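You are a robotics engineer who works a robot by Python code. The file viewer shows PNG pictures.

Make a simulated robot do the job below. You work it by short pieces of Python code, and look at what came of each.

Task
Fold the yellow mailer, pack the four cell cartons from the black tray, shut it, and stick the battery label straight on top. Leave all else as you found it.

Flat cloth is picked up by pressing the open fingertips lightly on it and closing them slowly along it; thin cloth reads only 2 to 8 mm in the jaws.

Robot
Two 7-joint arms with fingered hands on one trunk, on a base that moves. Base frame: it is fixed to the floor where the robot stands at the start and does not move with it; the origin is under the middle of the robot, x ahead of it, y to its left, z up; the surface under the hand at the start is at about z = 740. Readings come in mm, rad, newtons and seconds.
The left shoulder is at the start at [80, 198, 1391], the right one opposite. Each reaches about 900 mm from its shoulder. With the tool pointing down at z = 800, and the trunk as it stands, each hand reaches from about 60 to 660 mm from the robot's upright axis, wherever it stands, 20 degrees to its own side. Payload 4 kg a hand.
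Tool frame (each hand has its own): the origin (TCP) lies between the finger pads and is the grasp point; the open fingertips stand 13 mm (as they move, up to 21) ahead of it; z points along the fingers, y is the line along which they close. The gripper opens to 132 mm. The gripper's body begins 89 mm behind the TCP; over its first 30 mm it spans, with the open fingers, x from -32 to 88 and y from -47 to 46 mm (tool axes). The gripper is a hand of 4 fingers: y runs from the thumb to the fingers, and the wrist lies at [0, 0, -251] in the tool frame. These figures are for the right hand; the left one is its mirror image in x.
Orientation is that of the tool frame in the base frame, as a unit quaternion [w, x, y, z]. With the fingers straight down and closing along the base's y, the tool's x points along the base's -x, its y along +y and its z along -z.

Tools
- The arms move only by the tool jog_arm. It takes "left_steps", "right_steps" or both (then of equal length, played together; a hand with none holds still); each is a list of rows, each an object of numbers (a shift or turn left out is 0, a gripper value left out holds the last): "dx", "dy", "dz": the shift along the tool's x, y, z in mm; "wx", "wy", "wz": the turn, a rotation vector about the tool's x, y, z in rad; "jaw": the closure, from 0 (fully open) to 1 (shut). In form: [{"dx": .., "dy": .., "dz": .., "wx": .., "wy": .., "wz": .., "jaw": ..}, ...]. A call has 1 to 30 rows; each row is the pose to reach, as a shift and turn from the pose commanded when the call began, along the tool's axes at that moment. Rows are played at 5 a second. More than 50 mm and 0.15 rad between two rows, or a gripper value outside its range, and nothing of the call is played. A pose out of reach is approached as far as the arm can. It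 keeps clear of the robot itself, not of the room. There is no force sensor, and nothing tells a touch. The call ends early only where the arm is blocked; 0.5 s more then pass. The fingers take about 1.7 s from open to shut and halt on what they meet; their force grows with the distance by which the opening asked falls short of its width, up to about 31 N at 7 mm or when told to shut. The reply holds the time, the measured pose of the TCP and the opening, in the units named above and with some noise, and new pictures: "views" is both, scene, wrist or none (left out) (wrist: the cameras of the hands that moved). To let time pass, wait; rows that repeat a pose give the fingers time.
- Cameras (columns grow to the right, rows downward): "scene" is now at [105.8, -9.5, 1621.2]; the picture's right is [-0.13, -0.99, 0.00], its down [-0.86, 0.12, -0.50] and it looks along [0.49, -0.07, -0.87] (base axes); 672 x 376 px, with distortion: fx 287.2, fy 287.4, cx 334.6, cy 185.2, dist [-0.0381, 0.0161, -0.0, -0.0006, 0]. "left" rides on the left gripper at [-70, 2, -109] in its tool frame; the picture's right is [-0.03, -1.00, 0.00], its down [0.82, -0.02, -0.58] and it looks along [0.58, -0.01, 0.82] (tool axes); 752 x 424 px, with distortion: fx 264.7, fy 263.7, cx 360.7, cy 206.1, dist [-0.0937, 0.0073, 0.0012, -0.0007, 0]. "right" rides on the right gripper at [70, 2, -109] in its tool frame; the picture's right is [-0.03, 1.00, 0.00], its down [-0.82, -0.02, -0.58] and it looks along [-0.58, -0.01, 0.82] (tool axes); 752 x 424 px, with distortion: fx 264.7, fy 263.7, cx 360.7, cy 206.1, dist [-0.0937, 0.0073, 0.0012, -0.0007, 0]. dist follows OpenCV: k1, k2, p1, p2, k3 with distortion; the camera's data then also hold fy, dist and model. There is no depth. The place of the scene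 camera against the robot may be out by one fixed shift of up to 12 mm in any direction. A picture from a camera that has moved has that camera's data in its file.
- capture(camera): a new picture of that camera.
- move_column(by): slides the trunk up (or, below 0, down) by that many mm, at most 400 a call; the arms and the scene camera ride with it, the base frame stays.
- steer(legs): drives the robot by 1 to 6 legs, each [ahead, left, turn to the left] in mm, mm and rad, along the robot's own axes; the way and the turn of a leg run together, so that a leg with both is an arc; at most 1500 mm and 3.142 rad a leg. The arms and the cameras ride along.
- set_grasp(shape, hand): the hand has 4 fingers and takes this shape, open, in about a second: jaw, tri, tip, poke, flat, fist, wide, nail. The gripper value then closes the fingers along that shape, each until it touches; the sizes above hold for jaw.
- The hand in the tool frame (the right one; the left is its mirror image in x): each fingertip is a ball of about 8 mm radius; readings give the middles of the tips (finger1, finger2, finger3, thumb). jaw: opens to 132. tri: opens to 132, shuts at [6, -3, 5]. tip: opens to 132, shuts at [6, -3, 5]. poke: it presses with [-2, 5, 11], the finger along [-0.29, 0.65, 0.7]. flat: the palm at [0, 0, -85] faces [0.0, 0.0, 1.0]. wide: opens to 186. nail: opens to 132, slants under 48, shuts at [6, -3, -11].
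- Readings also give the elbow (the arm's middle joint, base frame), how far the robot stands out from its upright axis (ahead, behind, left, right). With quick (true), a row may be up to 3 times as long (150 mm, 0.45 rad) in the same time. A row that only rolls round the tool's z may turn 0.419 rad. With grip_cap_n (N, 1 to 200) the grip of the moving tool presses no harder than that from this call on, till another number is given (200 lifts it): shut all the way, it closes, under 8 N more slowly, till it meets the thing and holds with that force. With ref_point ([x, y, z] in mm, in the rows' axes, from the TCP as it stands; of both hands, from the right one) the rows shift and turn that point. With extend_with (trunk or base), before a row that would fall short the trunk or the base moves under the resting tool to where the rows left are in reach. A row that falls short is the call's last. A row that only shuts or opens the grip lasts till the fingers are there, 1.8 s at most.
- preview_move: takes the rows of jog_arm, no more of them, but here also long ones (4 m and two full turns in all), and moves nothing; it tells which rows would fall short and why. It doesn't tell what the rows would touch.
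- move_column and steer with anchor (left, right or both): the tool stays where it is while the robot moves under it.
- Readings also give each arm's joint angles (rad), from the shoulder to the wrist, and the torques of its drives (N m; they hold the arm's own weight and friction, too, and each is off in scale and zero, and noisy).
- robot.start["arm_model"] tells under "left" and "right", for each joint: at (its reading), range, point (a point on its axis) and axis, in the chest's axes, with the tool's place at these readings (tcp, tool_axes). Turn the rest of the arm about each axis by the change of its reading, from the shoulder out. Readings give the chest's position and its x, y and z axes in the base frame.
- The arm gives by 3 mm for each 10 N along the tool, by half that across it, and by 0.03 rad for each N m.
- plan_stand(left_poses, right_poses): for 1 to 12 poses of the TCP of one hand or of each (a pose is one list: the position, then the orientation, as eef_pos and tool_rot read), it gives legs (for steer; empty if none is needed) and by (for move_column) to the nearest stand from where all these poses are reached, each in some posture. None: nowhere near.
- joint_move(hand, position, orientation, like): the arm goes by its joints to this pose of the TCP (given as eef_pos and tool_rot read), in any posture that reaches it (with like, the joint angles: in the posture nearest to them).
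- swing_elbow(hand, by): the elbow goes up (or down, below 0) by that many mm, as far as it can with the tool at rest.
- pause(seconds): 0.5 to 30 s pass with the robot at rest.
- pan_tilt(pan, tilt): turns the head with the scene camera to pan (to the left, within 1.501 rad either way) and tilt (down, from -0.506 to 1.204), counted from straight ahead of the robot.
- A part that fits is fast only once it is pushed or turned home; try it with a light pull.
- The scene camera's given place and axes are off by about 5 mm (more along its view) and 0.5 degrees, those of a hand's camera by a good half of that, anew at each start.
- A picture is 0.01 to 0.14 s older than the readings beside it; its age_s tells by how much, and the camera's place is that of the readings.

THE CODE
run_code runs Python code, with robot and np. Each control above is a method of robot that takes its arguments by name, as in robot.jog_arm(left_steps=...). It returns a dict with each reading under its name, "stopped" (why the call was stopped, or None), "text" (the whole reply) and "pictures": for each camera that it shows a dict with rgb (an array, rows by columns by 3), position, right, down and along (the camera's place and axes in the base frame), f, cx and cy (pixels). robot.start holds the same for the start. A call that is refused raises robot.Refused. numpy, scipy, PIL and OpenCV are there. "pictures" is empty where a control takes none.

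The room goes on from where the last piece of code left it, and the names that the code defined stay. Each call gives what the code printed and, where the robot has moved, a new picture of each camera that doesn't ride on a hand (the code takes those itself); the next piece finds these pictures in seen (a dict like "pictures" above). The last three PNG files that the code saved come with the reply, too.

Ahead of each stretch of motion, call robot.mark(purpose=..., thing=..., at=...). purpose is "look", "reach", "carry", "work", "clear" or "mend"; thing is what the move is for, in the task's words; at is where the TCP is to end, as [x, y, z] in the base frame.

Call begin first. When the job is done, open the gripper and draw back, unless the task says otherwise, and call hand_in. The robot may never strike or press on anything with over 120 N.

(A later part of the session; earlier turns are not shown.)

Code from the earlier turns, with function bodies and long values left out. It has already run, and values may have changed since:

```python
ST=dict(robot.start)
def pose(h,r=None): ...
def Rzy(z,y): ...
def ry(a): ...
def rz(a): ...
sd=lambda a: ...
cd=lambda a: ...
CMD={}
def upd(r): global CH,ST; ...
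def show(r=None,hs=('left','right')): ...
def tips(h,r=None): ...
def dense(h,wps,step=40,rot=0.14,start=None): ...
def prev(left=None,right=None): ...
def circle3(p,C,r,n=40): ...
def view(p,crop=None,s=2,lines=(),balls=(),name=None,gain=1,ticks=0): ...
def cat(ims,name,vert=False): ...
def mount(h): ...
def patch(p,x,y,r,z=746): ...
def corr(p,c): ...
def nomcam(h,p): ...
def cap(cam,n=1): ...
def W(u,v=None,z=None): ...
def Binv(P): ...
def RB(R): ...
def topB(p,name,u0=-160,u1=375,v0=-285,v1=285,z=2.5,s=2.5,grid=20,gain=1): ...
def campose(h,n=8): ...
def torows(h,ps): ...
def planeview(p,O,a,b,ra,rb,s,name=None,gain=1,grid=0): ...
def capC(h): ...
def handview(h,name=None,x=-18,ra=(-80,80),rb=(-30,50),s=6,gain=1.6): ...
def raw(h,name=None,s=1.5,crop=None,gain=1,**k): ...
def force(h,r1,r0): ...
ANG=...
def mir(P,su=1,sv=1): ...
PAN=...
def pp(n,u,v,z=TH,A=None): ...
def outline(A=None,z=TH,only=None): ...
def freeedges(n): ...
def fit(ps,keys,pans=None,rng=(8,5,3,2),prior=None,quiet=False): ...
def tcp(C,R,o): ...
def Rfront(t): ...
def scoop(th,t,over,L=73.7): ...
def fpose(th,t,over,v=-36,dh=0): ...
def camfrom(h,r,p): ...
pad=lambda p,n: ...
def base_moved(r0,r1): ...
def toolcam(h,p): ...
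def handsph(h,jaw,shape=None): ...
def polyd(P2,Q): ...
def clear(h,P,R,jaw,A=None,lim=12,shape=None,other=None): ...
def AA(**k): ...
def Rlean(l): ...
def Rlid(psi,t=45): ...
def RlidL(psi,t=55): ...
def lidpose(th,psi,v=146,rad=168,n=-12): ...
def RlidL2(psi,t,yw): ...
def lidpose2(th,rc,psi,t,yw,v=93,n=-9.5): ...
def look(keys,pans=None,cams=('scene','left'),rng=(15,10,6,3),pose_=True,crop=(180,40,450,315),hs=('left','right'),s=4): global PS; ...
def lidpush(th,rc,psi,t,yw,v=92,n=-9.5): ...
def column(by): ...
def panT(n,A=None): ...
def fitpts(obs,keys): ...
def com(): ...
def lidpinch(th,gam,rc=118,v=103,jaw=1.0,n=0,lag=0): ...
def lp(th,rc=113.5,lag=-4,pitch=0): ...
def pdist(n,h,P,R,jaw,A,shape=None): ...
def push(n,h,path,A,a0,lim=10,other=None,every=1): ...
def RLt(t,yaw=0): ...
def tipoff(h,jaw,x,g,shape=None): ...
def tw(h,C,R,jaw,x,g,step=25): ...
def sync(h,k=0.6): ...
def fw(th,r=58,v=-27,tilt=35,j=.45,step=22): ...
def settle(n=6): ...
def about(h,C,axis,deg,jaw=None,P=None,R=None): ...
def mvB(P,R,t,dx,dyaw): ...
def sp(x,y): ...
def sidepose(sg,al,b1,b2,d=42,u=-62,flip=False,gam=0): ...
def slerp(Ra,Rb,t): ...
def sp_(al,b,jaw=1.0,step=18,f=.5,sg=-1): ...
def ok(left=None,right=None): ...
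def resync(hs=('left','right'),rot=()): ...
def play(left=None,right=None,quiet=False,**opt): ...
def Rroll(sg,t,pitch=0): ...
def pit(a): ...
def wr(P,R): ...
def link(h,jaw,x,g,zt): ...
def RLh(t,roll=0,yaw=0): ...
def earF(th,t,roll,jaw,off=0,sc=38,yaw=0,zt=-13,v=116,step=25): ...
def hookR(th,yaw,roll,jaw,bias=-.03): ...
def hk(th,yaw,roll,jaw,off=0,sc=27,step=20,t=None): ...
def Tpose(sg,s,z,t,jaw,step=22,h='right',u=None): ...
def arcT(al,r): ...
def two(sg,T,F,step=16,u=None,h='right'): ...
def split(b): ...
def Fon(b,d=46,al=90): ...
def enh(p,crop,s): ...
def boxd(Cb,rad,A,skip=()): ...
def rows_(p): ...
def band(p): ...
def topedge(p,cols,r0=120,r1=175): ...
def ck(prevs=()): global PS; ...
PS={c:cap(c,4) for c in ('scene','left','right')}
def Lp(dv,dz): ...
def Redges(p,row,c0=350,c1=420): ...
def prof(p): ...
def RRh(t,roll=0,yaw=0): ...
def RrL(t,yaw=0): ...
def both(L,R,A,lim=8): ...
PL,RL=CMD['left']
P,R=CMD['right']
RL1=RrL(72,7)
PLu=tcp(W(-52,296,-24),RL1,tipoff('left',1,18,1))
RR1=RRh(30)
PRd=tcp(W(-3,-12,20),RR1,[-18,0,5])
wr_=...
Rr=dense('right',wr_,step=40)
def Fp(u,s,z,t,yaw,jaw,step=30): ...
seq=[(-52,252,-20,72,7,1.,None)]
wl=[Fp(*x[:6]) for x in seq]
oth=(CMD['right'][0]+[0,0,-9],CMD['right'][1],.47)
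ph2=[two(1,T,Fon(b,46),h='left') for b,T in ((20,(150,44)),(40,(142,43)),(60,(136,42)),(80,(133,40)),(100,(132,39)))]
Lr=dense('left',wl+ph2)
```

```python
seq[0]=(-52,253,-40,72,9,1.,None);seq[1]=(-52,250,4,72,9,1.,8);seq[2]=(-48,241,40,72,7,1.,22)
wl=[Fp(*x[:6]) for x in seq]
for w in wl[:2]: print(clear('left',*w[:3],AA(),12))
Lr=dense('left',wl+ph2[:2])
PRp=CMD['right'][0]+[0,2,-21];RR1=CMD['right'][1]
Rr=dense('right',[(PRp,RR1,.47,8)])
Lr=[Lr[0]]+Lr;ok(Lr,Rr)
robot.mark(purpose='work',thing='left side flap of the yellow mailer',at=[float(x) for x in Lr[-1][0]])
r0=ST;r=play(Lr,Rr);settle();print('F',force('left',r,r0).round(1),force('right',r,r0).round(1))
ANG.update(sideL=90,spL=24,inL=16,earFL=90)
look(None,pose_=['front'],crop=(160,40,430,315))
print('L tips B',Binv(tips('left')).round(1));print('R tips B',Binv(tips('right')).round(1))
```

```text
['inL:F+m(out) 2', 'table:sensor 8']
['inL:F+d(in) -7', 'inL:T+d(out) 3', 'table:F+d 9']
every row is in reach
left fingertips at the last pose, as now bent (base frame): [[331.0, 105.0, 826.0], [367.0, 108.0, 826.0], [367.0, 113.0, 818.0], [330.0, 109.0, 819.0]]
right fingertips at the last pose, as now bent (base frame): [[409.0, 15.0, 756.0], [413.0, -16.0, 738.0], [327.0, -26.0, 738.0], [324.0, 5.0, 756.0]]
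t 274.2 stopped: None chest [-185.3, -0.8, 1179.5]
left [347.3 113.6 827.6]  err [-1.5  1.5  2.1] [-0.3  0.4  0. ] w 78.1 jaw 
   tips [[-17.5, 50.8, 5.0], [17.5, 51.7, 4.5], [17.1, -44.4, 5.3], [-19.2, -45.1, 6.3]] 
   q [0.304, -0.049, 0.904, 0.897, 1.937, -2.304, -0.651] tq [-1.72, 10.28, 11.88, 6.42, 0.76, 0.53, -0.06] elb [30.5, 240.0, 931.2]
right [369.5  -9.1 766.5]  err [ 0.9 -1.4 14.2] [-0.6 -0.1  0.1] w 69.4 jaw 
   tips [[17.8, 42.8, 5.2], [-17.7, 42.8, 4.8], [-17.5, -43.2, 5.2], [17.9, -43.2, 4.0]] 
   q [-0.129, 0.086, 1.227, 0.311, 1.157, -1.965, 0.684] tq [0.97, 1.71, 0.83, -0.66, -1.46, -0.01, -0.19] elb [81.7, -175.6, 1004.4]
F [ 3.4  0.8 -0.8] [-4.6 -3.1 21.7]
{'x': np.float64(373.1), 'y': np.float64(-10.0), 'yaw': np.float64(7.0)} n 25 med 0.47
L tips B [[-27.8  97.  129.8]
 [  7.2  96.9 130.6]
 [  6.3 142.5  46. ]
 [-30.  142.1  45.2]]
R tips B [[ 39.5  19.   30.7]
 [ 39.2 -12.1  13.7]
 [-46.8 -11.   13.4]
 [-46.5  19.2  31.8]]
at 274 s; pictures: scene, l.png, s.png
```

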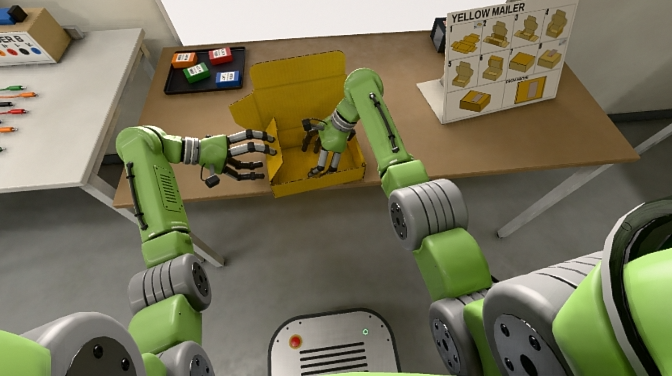

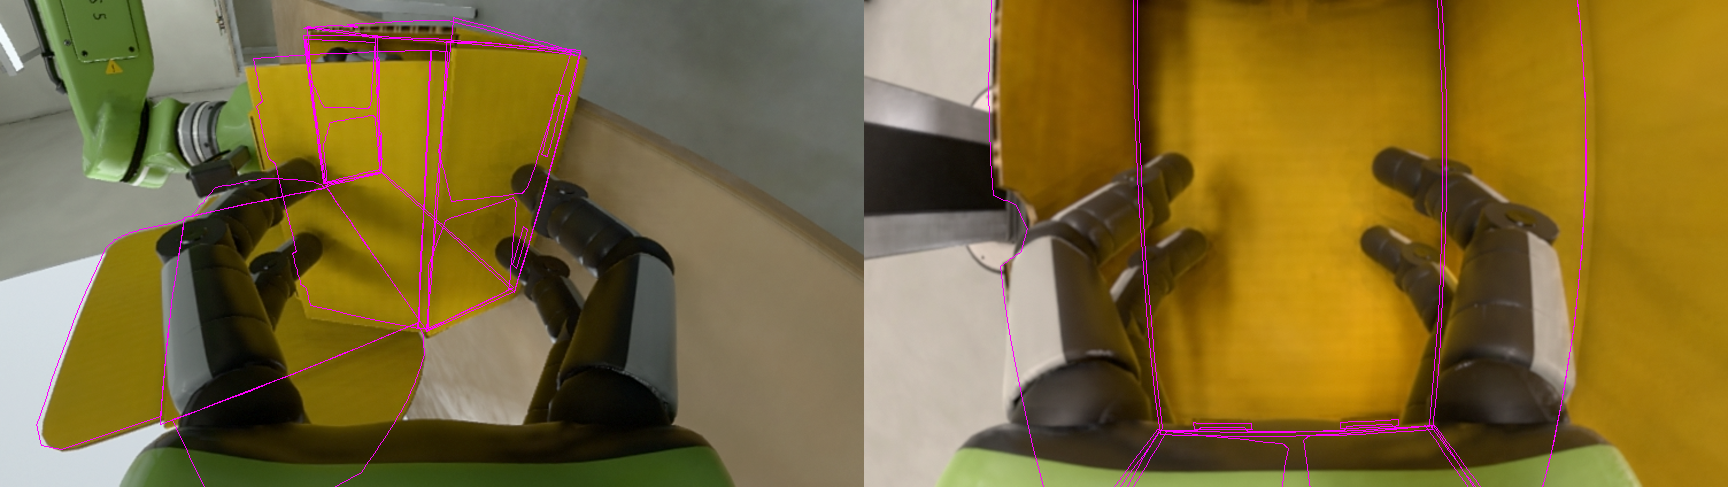

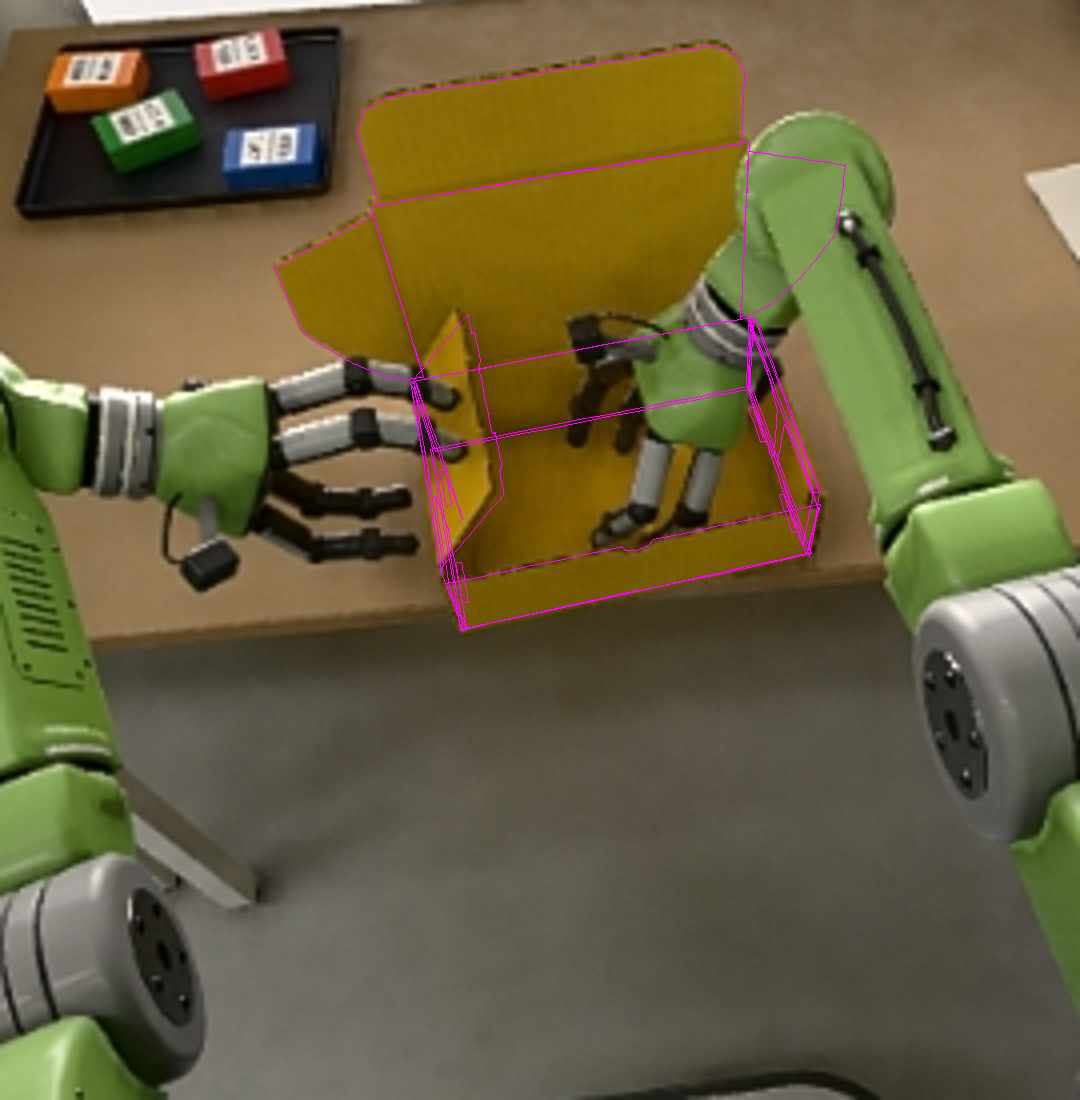

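```python
Q0=PS
cat([view(PS['left'],(200,10,530,310),3,gain=1.4),view(PS['left'],(350,15,430,95),9,gain=1.4,ticks=10)],'l.png')
view(PS['scene'],(255,110,305,205),11,gain=1.3,name='s.png')
```

```text
at 274 s; pictures: l.png, s.png
```

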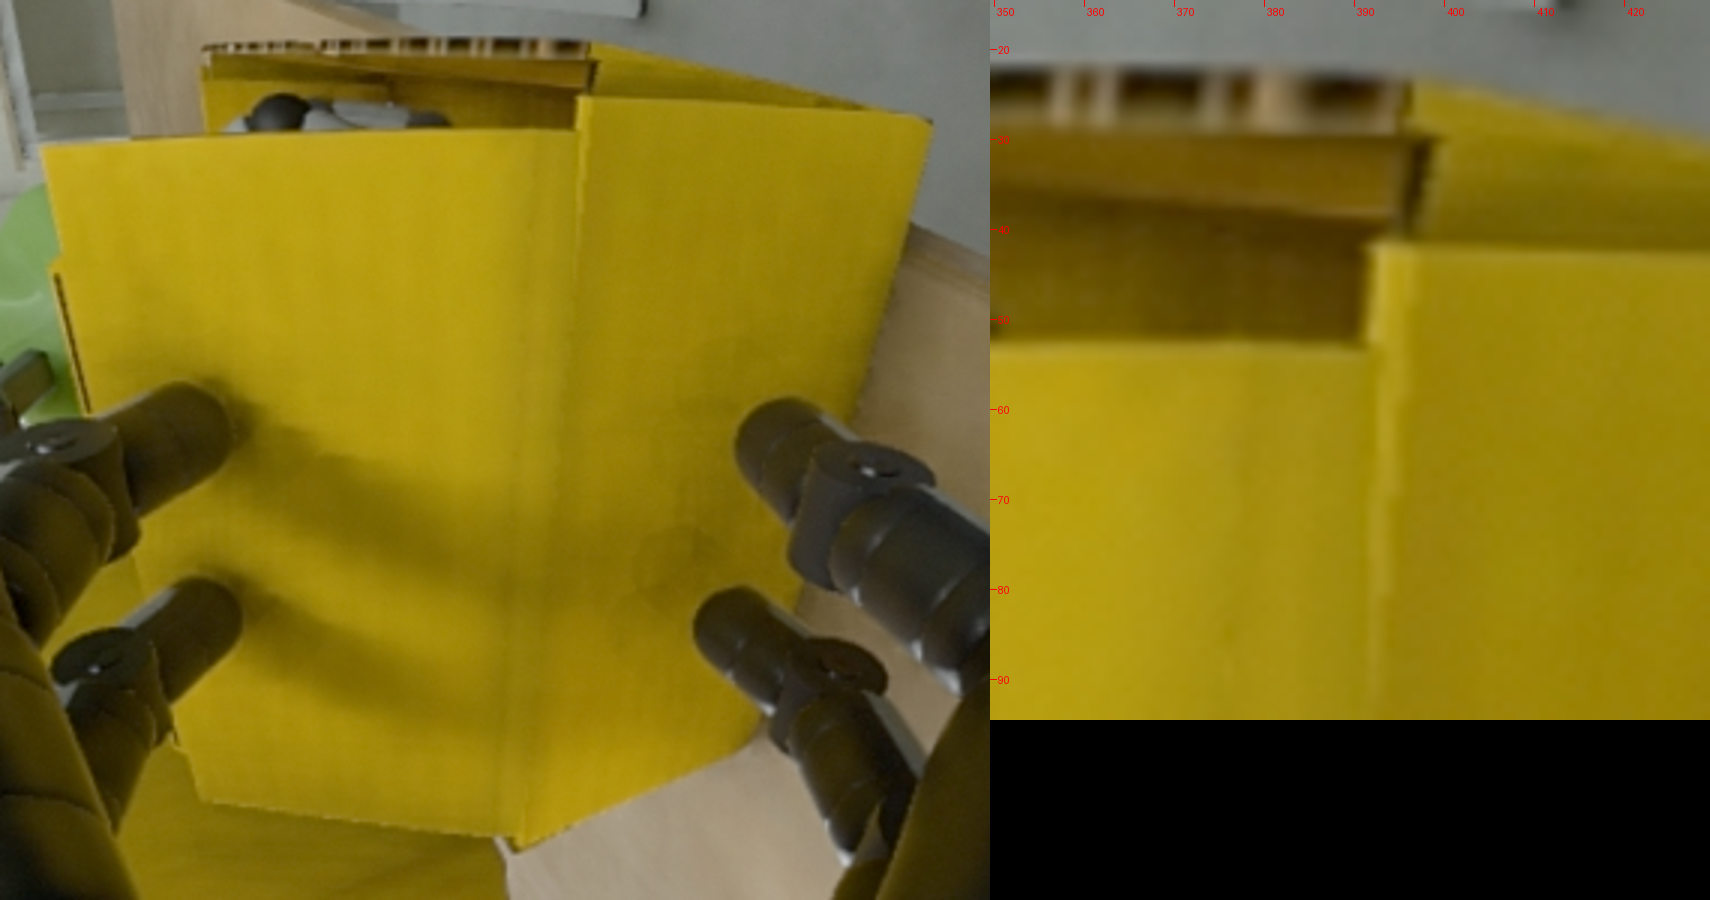

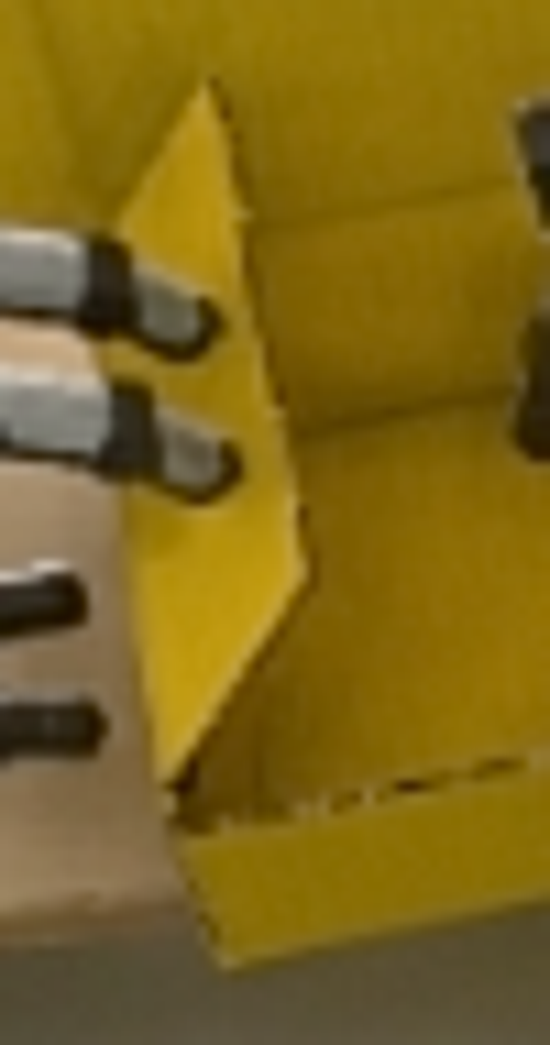

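```python
def FonL(b,d=46):
    b1=min(.8*b,95);p=pp('inL',0,201+d,-8.2,AA(sideL=90,spL=b1,inL=b-b1));return (p[1],p[2])
oth=(pose('right')[0],pose('right')[1],.47)
bs=(58,76,94,112);Ts=((137,43),(133,41),(131,39),(131,38))
wl=[two(1,T,FonL(b,47),h='left') for b,T in zip(bs,Ts)]
for b,w in zip(bs,wl):
    b1=min(.8*b,95);print(b,np.round(FonL(b,47)),Binv(w[0]).round(0),np.degrees(np.arccos(-w[1][2,2])).round(0),round(w[2],2),clear('left',*w[:3],AA(sideL=90,spL=b1,inL=b-b1),8,other=oth),clear('right',*oth,AA(sideL=90,spL=b1,inL=b-b1),15)[2:])
Lr=dense('left',wl);ok(Lr)
robot.mark(purpose='work',thing='left inner wall of the yellow mailer',at=[float(x) for x in Lr[-1][0]])
r1=ST;r=play(Lr+[Lr[-1]]);settle();print('F',force('left',r,r0).round(1),force('right',r,r1).round(1))
ANG.update(sideL=90,spL=88,inL=24)
look(None,pose_=False,crop=(160,40,430,315));Q1=PS
view(PS['left'],(200,0,530,380),3,gain=1.4,name='r.png')
print('L tips B',Binv(tips('left')).round(1))
```

```text
58 [ 81. 113.] [-10. 113.  81.] 52.0 0.44 ['sideL:T-d(out) 7', 'inL:F-d(out) 0'] ['front:T-p(in) 15', 'table:T-d 5']
76 [ 72. 100.] [-10. 106.  74.] 44.0 0.48 ['earFL:T-d(out) 6', 'sideL:T-d(out) 3', 'inL:F-d(out) 0'] ['front:T-p(in) 15', 'table:T-d 5']
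94 [67. 84.] [-10. 102.  65.] 35.0 0.53 ['earFL:T-d(out) 4', 'sideL:T-d(out) 1', 'inL:F-d(out) 0'] ['front:T-p(in) 15', 'table:T-d 5']
112 [67. 67.] [-10. 101.  57.] 25.0 0.59 ['earFL:T-d(out) 4', 'sideL:T-d(out) 1', 'inL:F-d(out) 0'] ['front:T-p(in) 15', 'table:T-d 5']
every row is in reach
left fingertips at the last pose, as now bent (base frame): [[338.0, 40.0, 813.0], [374.0, 42.0, 815.0], [363.0, 130.0, 773.0], [327.0, 125.0, 772.0]]
t 276.4 stopped: None chest [-184.8, -1.3, 1180.2]
left [348.2  89.2 800.2]  err [-2.6 -0.1  3. ] [-0.2  0.4 -0.2] w 55.6 jaw 
   tips [[-18.1, 39.4, 4.6], [17.9, 39.1, 4.9], [18.7, -33.3, 4.9], [-18.3, -32.6, 5.3]] 
   q [-0.009, -0.066, 1.019, 1.005, 1.361, -2.396, -0.379] tq [-0.39, 10.11, 11.51, 5.84, 0.1, 0.07, -0.05] elb [43.3, 192.3, 946.0]
F [ 4.6 -3.1 -1.4] [-0.1  0.5 -0.1]
L tips B [[-30.7  63.8  72.7]
 [  5.3  63.9  72. ]
 [  6.  129.6  41.6]
 [-31.  128.9  41.8]]
at 276 s; pictures: scene, l.png, s.png, r.png
```

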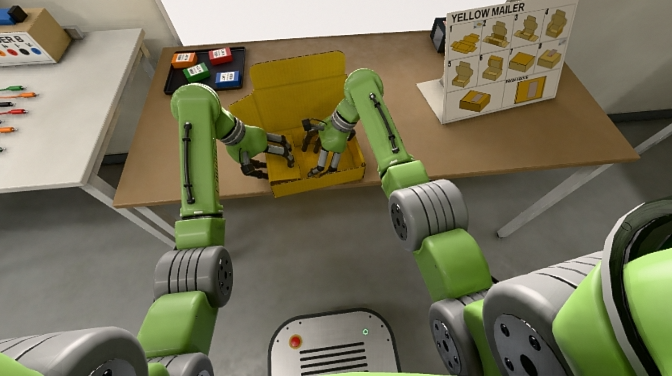

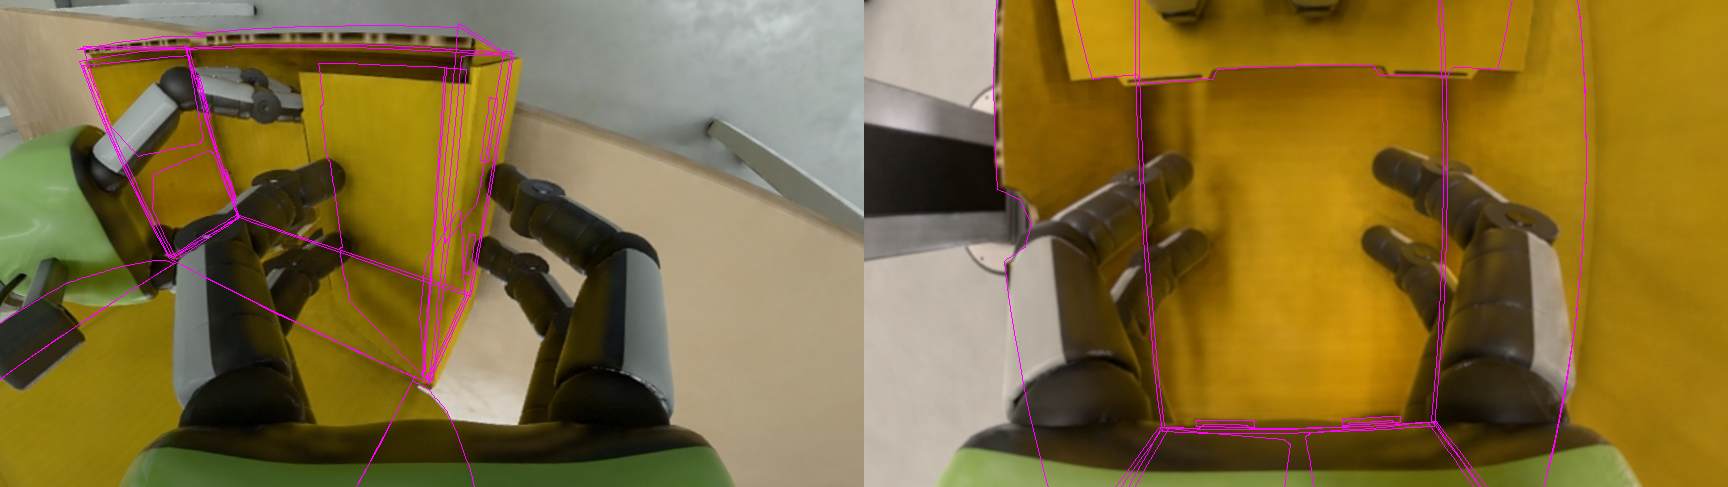

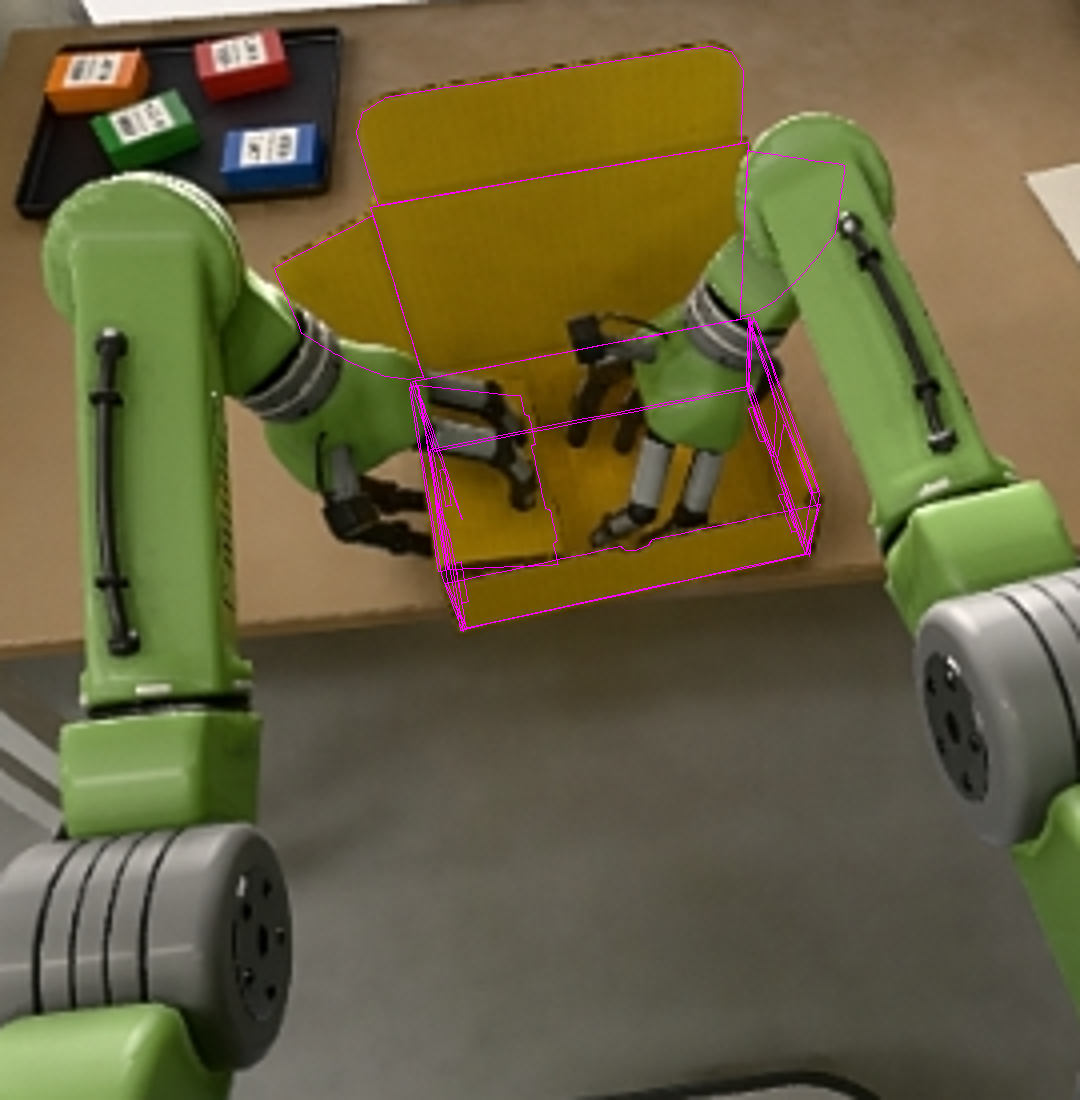

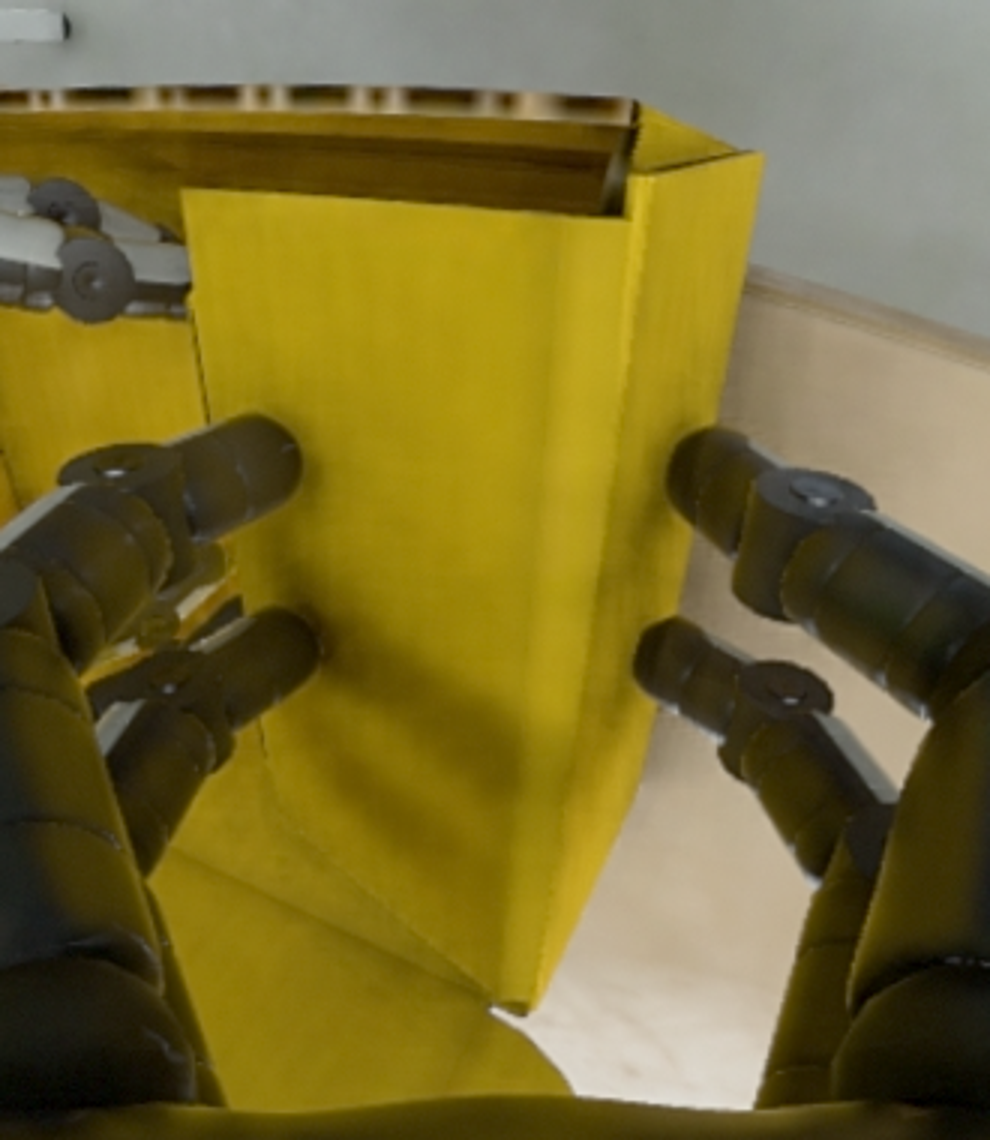

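```python
bs=(126,140,153,164);Ts=((131,37),(131,35),(131,33),(131,32))
wl=[two(1,T,FonL(b,47),h='left') for b,T in zip(bs,Ts)]
for b,w in zip(bs,wl):
    b1=min(.8*b,95);print(b,np.round(FonL(b,47)),Binv(w[0]).round(0),np.degrees(np.arccos(-w[1][2,2])).round(0),round(w[2],2),clear('left',*w[:3],AA(sideL=90,spL=b1,inL=b-b1),8,other=oth))
Lr=dense('left',wl);ok(Lr)
robot.mark(purpose='work',thing='left inner wall of the yellow mailer',at=[float(x) for x in Lr[-1][0]])
r1=ST;r=play(Lr+[Lr[-1]]);settle();print('F',force('left',r,r0).round(1),force('right',r,r1).round(1))
ANG.update(sideL=90,spL=95,inL=65)
look(None,pose_=False,crop=(160,40,430,315));Q2=PS
view(PS['left'],(200,0,530,380),3,gain=1.4,name='r.png')
print('L tips B',Binv(tips('left')).round(1))
```

```text
126 [71. 56.] [-10. 102.  51.] 17.0 0.64 ['earFL:T-d(out) 4', 'sideL:T-d(out) 1', 'inL:F-d(out) 0']
140 [77. 46.] [-10. 105.  45.] 11.0 0.7 ['earFL:T-d(out) 4', 'sideL:T-d(out) 1', 'inL:F-d(out) 0']
153 [85. 38.] [-10. 108.  40.] 6.0 0.77 ['earFL:T-d(out) 4', 'sideL:T-d(out) 1', 'inL:F-d(out) 0']
164 [92. 33.] [-10. 112.  37.] 1.0 0.83 ['earBL:F+d(in) 6', 'earFL:T-d(out) 4', 'sideL:T-d(out) 1', 'inL:F-d(out) 0']
every row is in reach
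left fingertips at the last pose, as now bent (base frame): [[336.0, 59.0, 773.0], [371.0, 64.0, 772.0], [363.0, 135.0, 771.0], [326.0, 130.0, 771.0]]
t 277.9 stopped: None chest [-184.4, -1.4, 1180.1]
left [346.3  99.2 776.8]  err [-3.2 -0.6 -0.6] [-0.   0.3  0.2] w 30.8 jaw 
   tips [[-18.1, 20.7, 2.9], [18.3, 20.8, 3.6], [16.8, -19.2, 3.0], [-18.7, -19.0, 4.0]] 
   q [-0.202, 0.016, 0.99, 0.929, 1.016, -2.51, -0.246] tq [-1.14, 11.69, 12.54, 6.96, 0.51, 0.46, -0.11] elb [57.7, 165.7, 954.3]
F [ 4.5 -1.  -4.9] [0.7 0.2 0.1]
L tips B [[-31.3  90.8  34.4]
 [  5.1  90.8  33.6]
 [  3.4 130.8  33.3]
 [-32.1 130.5  32.5]]
at 278 s; pictures: scene, l.png, s.png, r.png
```

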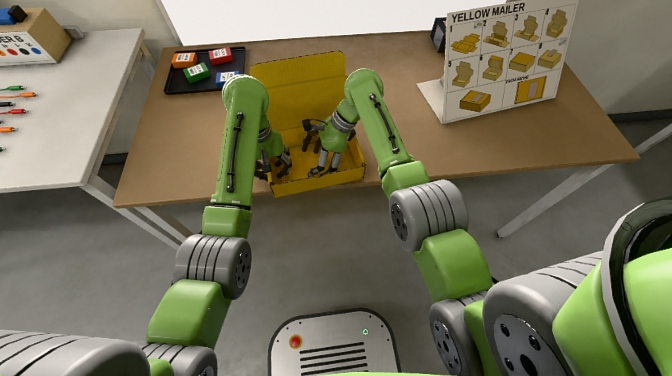

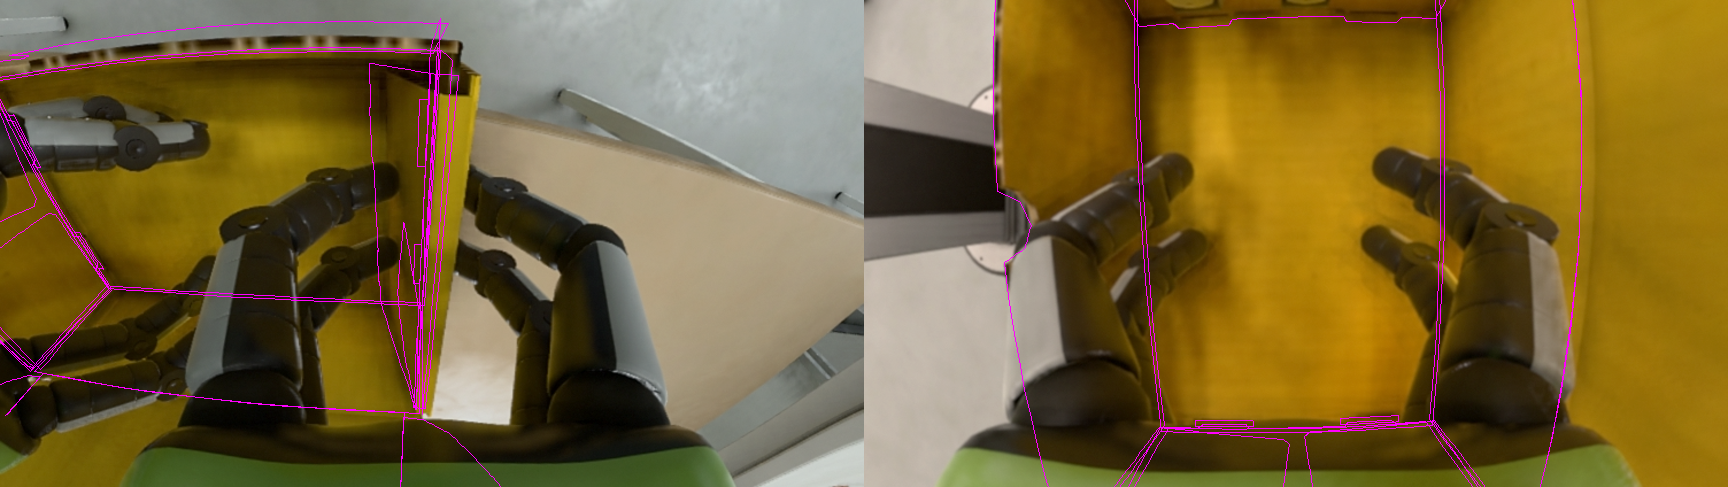

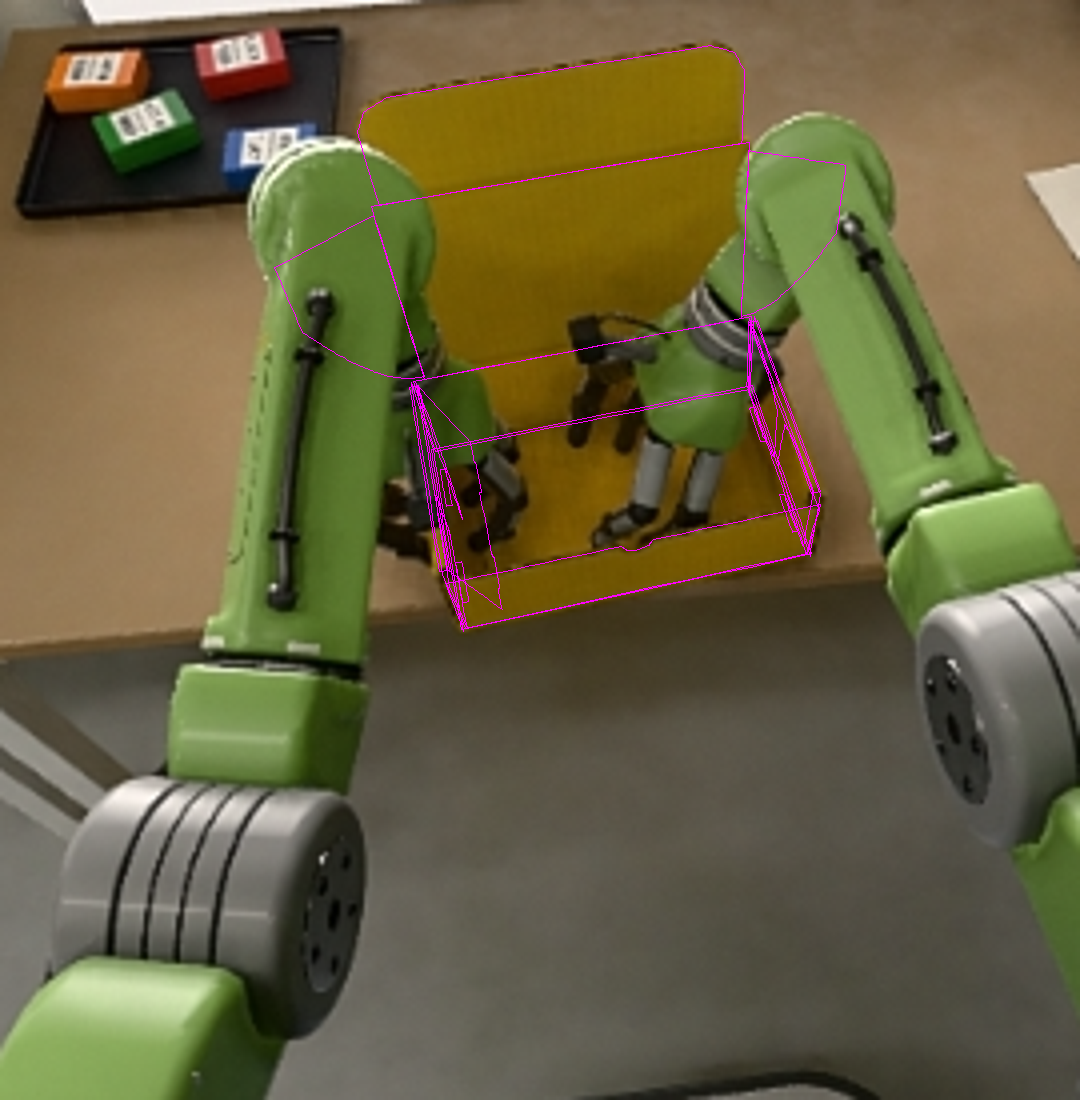

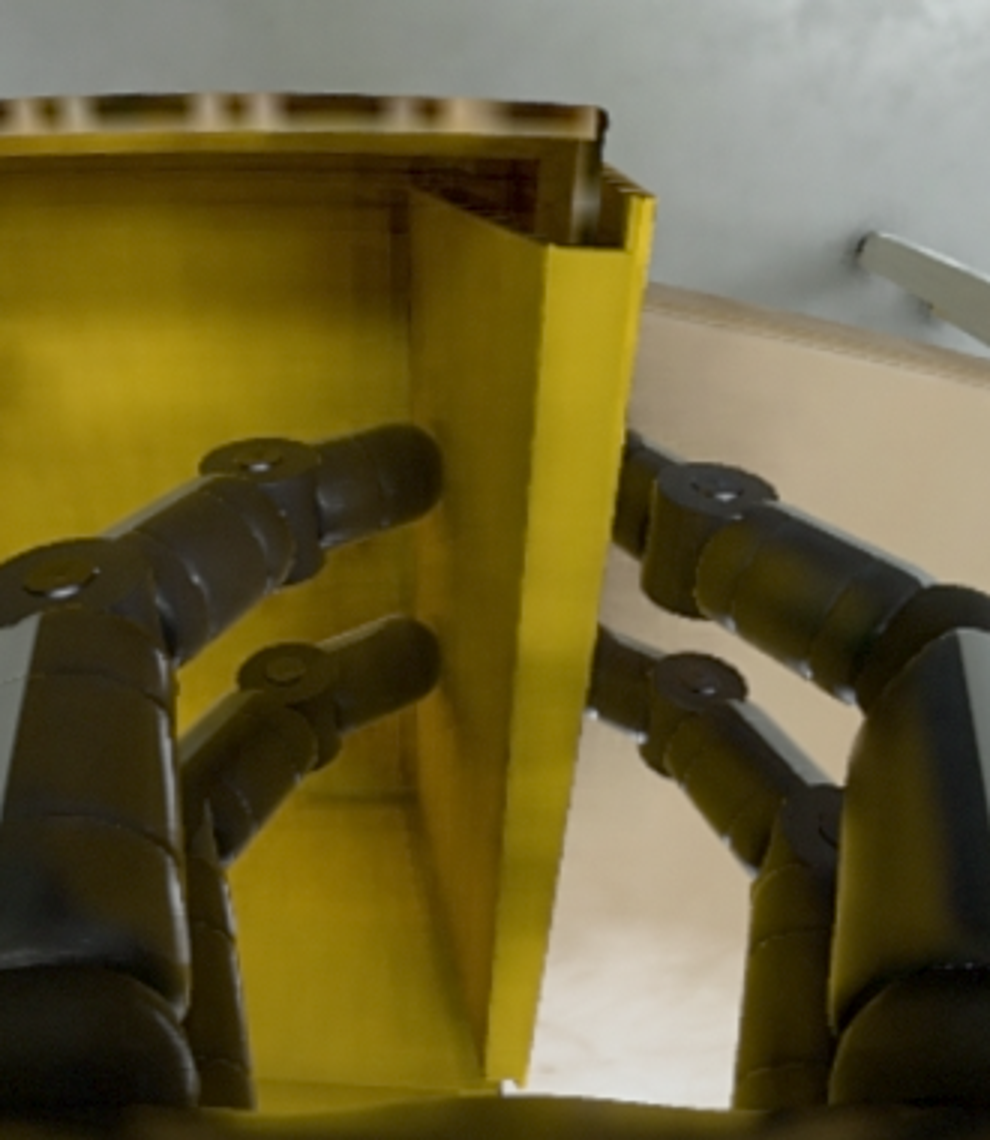

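```python
PS={c:cap(c) for c in ('scene','left','right')}
ANG['inL']=70;ANG['spL']=90
cat([view(PS[h],None,1.3,gain=1.2) for h in ('left','right')],'l.png')
view(PS['scene'],(180,40,450,315),4,name='s.png')
view(PS['left'],(200,80,560,400),3,outline(),gain=1.2,name='l2.png')
show()
print(Binv(tips('left')).round(1));print(Binv(tips('right')).round(1))
print(PAN)
```

```text
t 277.9 stopped: None chest [-184.4, -1.4, 1180.1]
left [346.3  99.2 776.8]  err [-3.2 -0.6 -0.6] [-0.   0.3  0.2] w 30.8 jaw 
   tips [[-18.1, 20.7, 2.9], [18.3, 20.8, 3.6], [16.8, -19.2, 3.0], [-18.7, -19.0, 4.0]] 
   q [-0.202, 0.016, 0.99, 0.929, 1.016, -2.51, -0.246] tq [-1.14, 11.69, 12.54, 6.96, 0.51, 0.46, -0.11] elb [57.7, 165.7, 954.3]
right [369.2  -9.3 766.6]  err [ 0.6 -1.6 14.3] [-0.4 -0.2 -0. ] w 69.5 jaw 
   tips [[17.8, 42.8, 5.2], [-17.7, 42.8, 4.8], [-17.5, -43.2, 5.2], [17.9, -43.2, 4.0]] 
   q [-0.129, 0.079, 1.23, 0.316, 1.157, -1.96, 0.684] tq [1.23, 0.92, 1.2, -0.8, -1.63, -0.07, -0.25] elb [83.4, -173.0, 1005.3]
[[-31.3  90.8  34.4]
 [  5.1  90.8  33.6]
 [  3.4 130.8  33.3]
 [-32.1 130.5  32.5]]
[[ 39.2  18.7  31. ]
 [ 38.9 -12.3  13.8]
 [-47.1 -11.1  13.3]
 [-46.8  19.1  31.8]]
{'base': (None, None, None, [(-76, -120.5), (76, -120.5), (76, 120.5), (-76, 120.5)]), 'front': ('base', (-76, 0), (0, 1), [(-76, -117.7), (-150, -117.7), (-150, -10), (-143, -7), (-140, 0), (-143, 7), (-150, 10), (-150, 117.7), (-76, 117.7)]), 'back': ('base', (76, 0), (0, -1), [(76, -117.7), (149.5, -117.7), (149.5, 117.7), (76, 117.7)]), 'lid': ('back', (149.5, 0), (0, -1), [(149.5, -110), (298, -110), (298, 110), (149.5, 110)]), 'tuck': ('lid', (298, 0), (0, -1), [(298, -105.5), (347, -105.5), (359, -99), (365, -86), (365, 86), (359, 99), (347, 105.5), (298, 105.5)]), 'dustL': ('lid', (0, 110), (1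, 0), [(152, 110), (153, 120), (160, 133), (169, 142), (180, 151.5), (196, 162), (214.5, 172.7), (269, 172.7), (292, 110)]), 'earBL': ('back', (0, 117.7), (1, 0), [(79, 117.7), (79, 187), (82, 190.5), (131, 190.5), (143.5, 166), (147, 117.7)]), 'earFL': ('front', (0, 117.7), (1, 0), [(-79, 117.7), (-79, 187), (-82, 190.5), (-131, 190.5), (-143.5, 166), (-147, 117.7)]), 'sideL': ('base', (0, 120.5), (1, 0), [(-77, 120.5), (77, 120.5), (77, 195), (-77, 195)]), 'spL': ('sideL', (0, 195), (1, 0), [(-74, 195), (74, 195), (74, 201), (-74, 201)]), 'inL': ('spL', (0, 201), (1, 0), [(-74, 201), (-70.5, 272), (-54, 272), (-52, 275), (-28, 275), (-26, 272), (26, 272), (28, 275), (52, 275), (54, 272), (70.5, 272), (74, 201)]), 'dustR': ('lid', (0, -110), (-1, 0), [(152, -110), (153, -120), (160, -133), (169, -142), (180, -151.5), (196, -162), (214.5, -172.7), (269, -172.7), (292, -110)]), 'earBR': ('back', (0, -117.7), (-1, 0), [(79, -117.7), (79, -187), (82, -190.5), (131, -190.5), (143.5, -166), (147, -117.7)]), 'earFR': ('front', (0, -117.7), (-1, 0), [(-79, -117.7), (-79, -187), (-82, -190.5), (-131, -190.5), (-143.5, -166), (-147, -117.7)]), 'sideR': ('base', (0, -120.5), (-1, 0), [(-77, -120.5), (77, -120.5), (77, -195), (-77, -195)]), 'spR': ('sideR', (0, -195), (-1, 0), [(-74, -195), (74, -195), (74, -201), (-74, -201)]), 'inR': ('spR', (0, -201), (-1, 0), [(-74, -201), (-70.5, -272), (-54, -272), (-52, -275), (-28, -275), (-26, -272), (26, -272), (28, -275), (52, -275), (54, -272), (70.5, -272), (74, -201)])}
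at 278 s; pictures: l.png, s.png, l2.png
```

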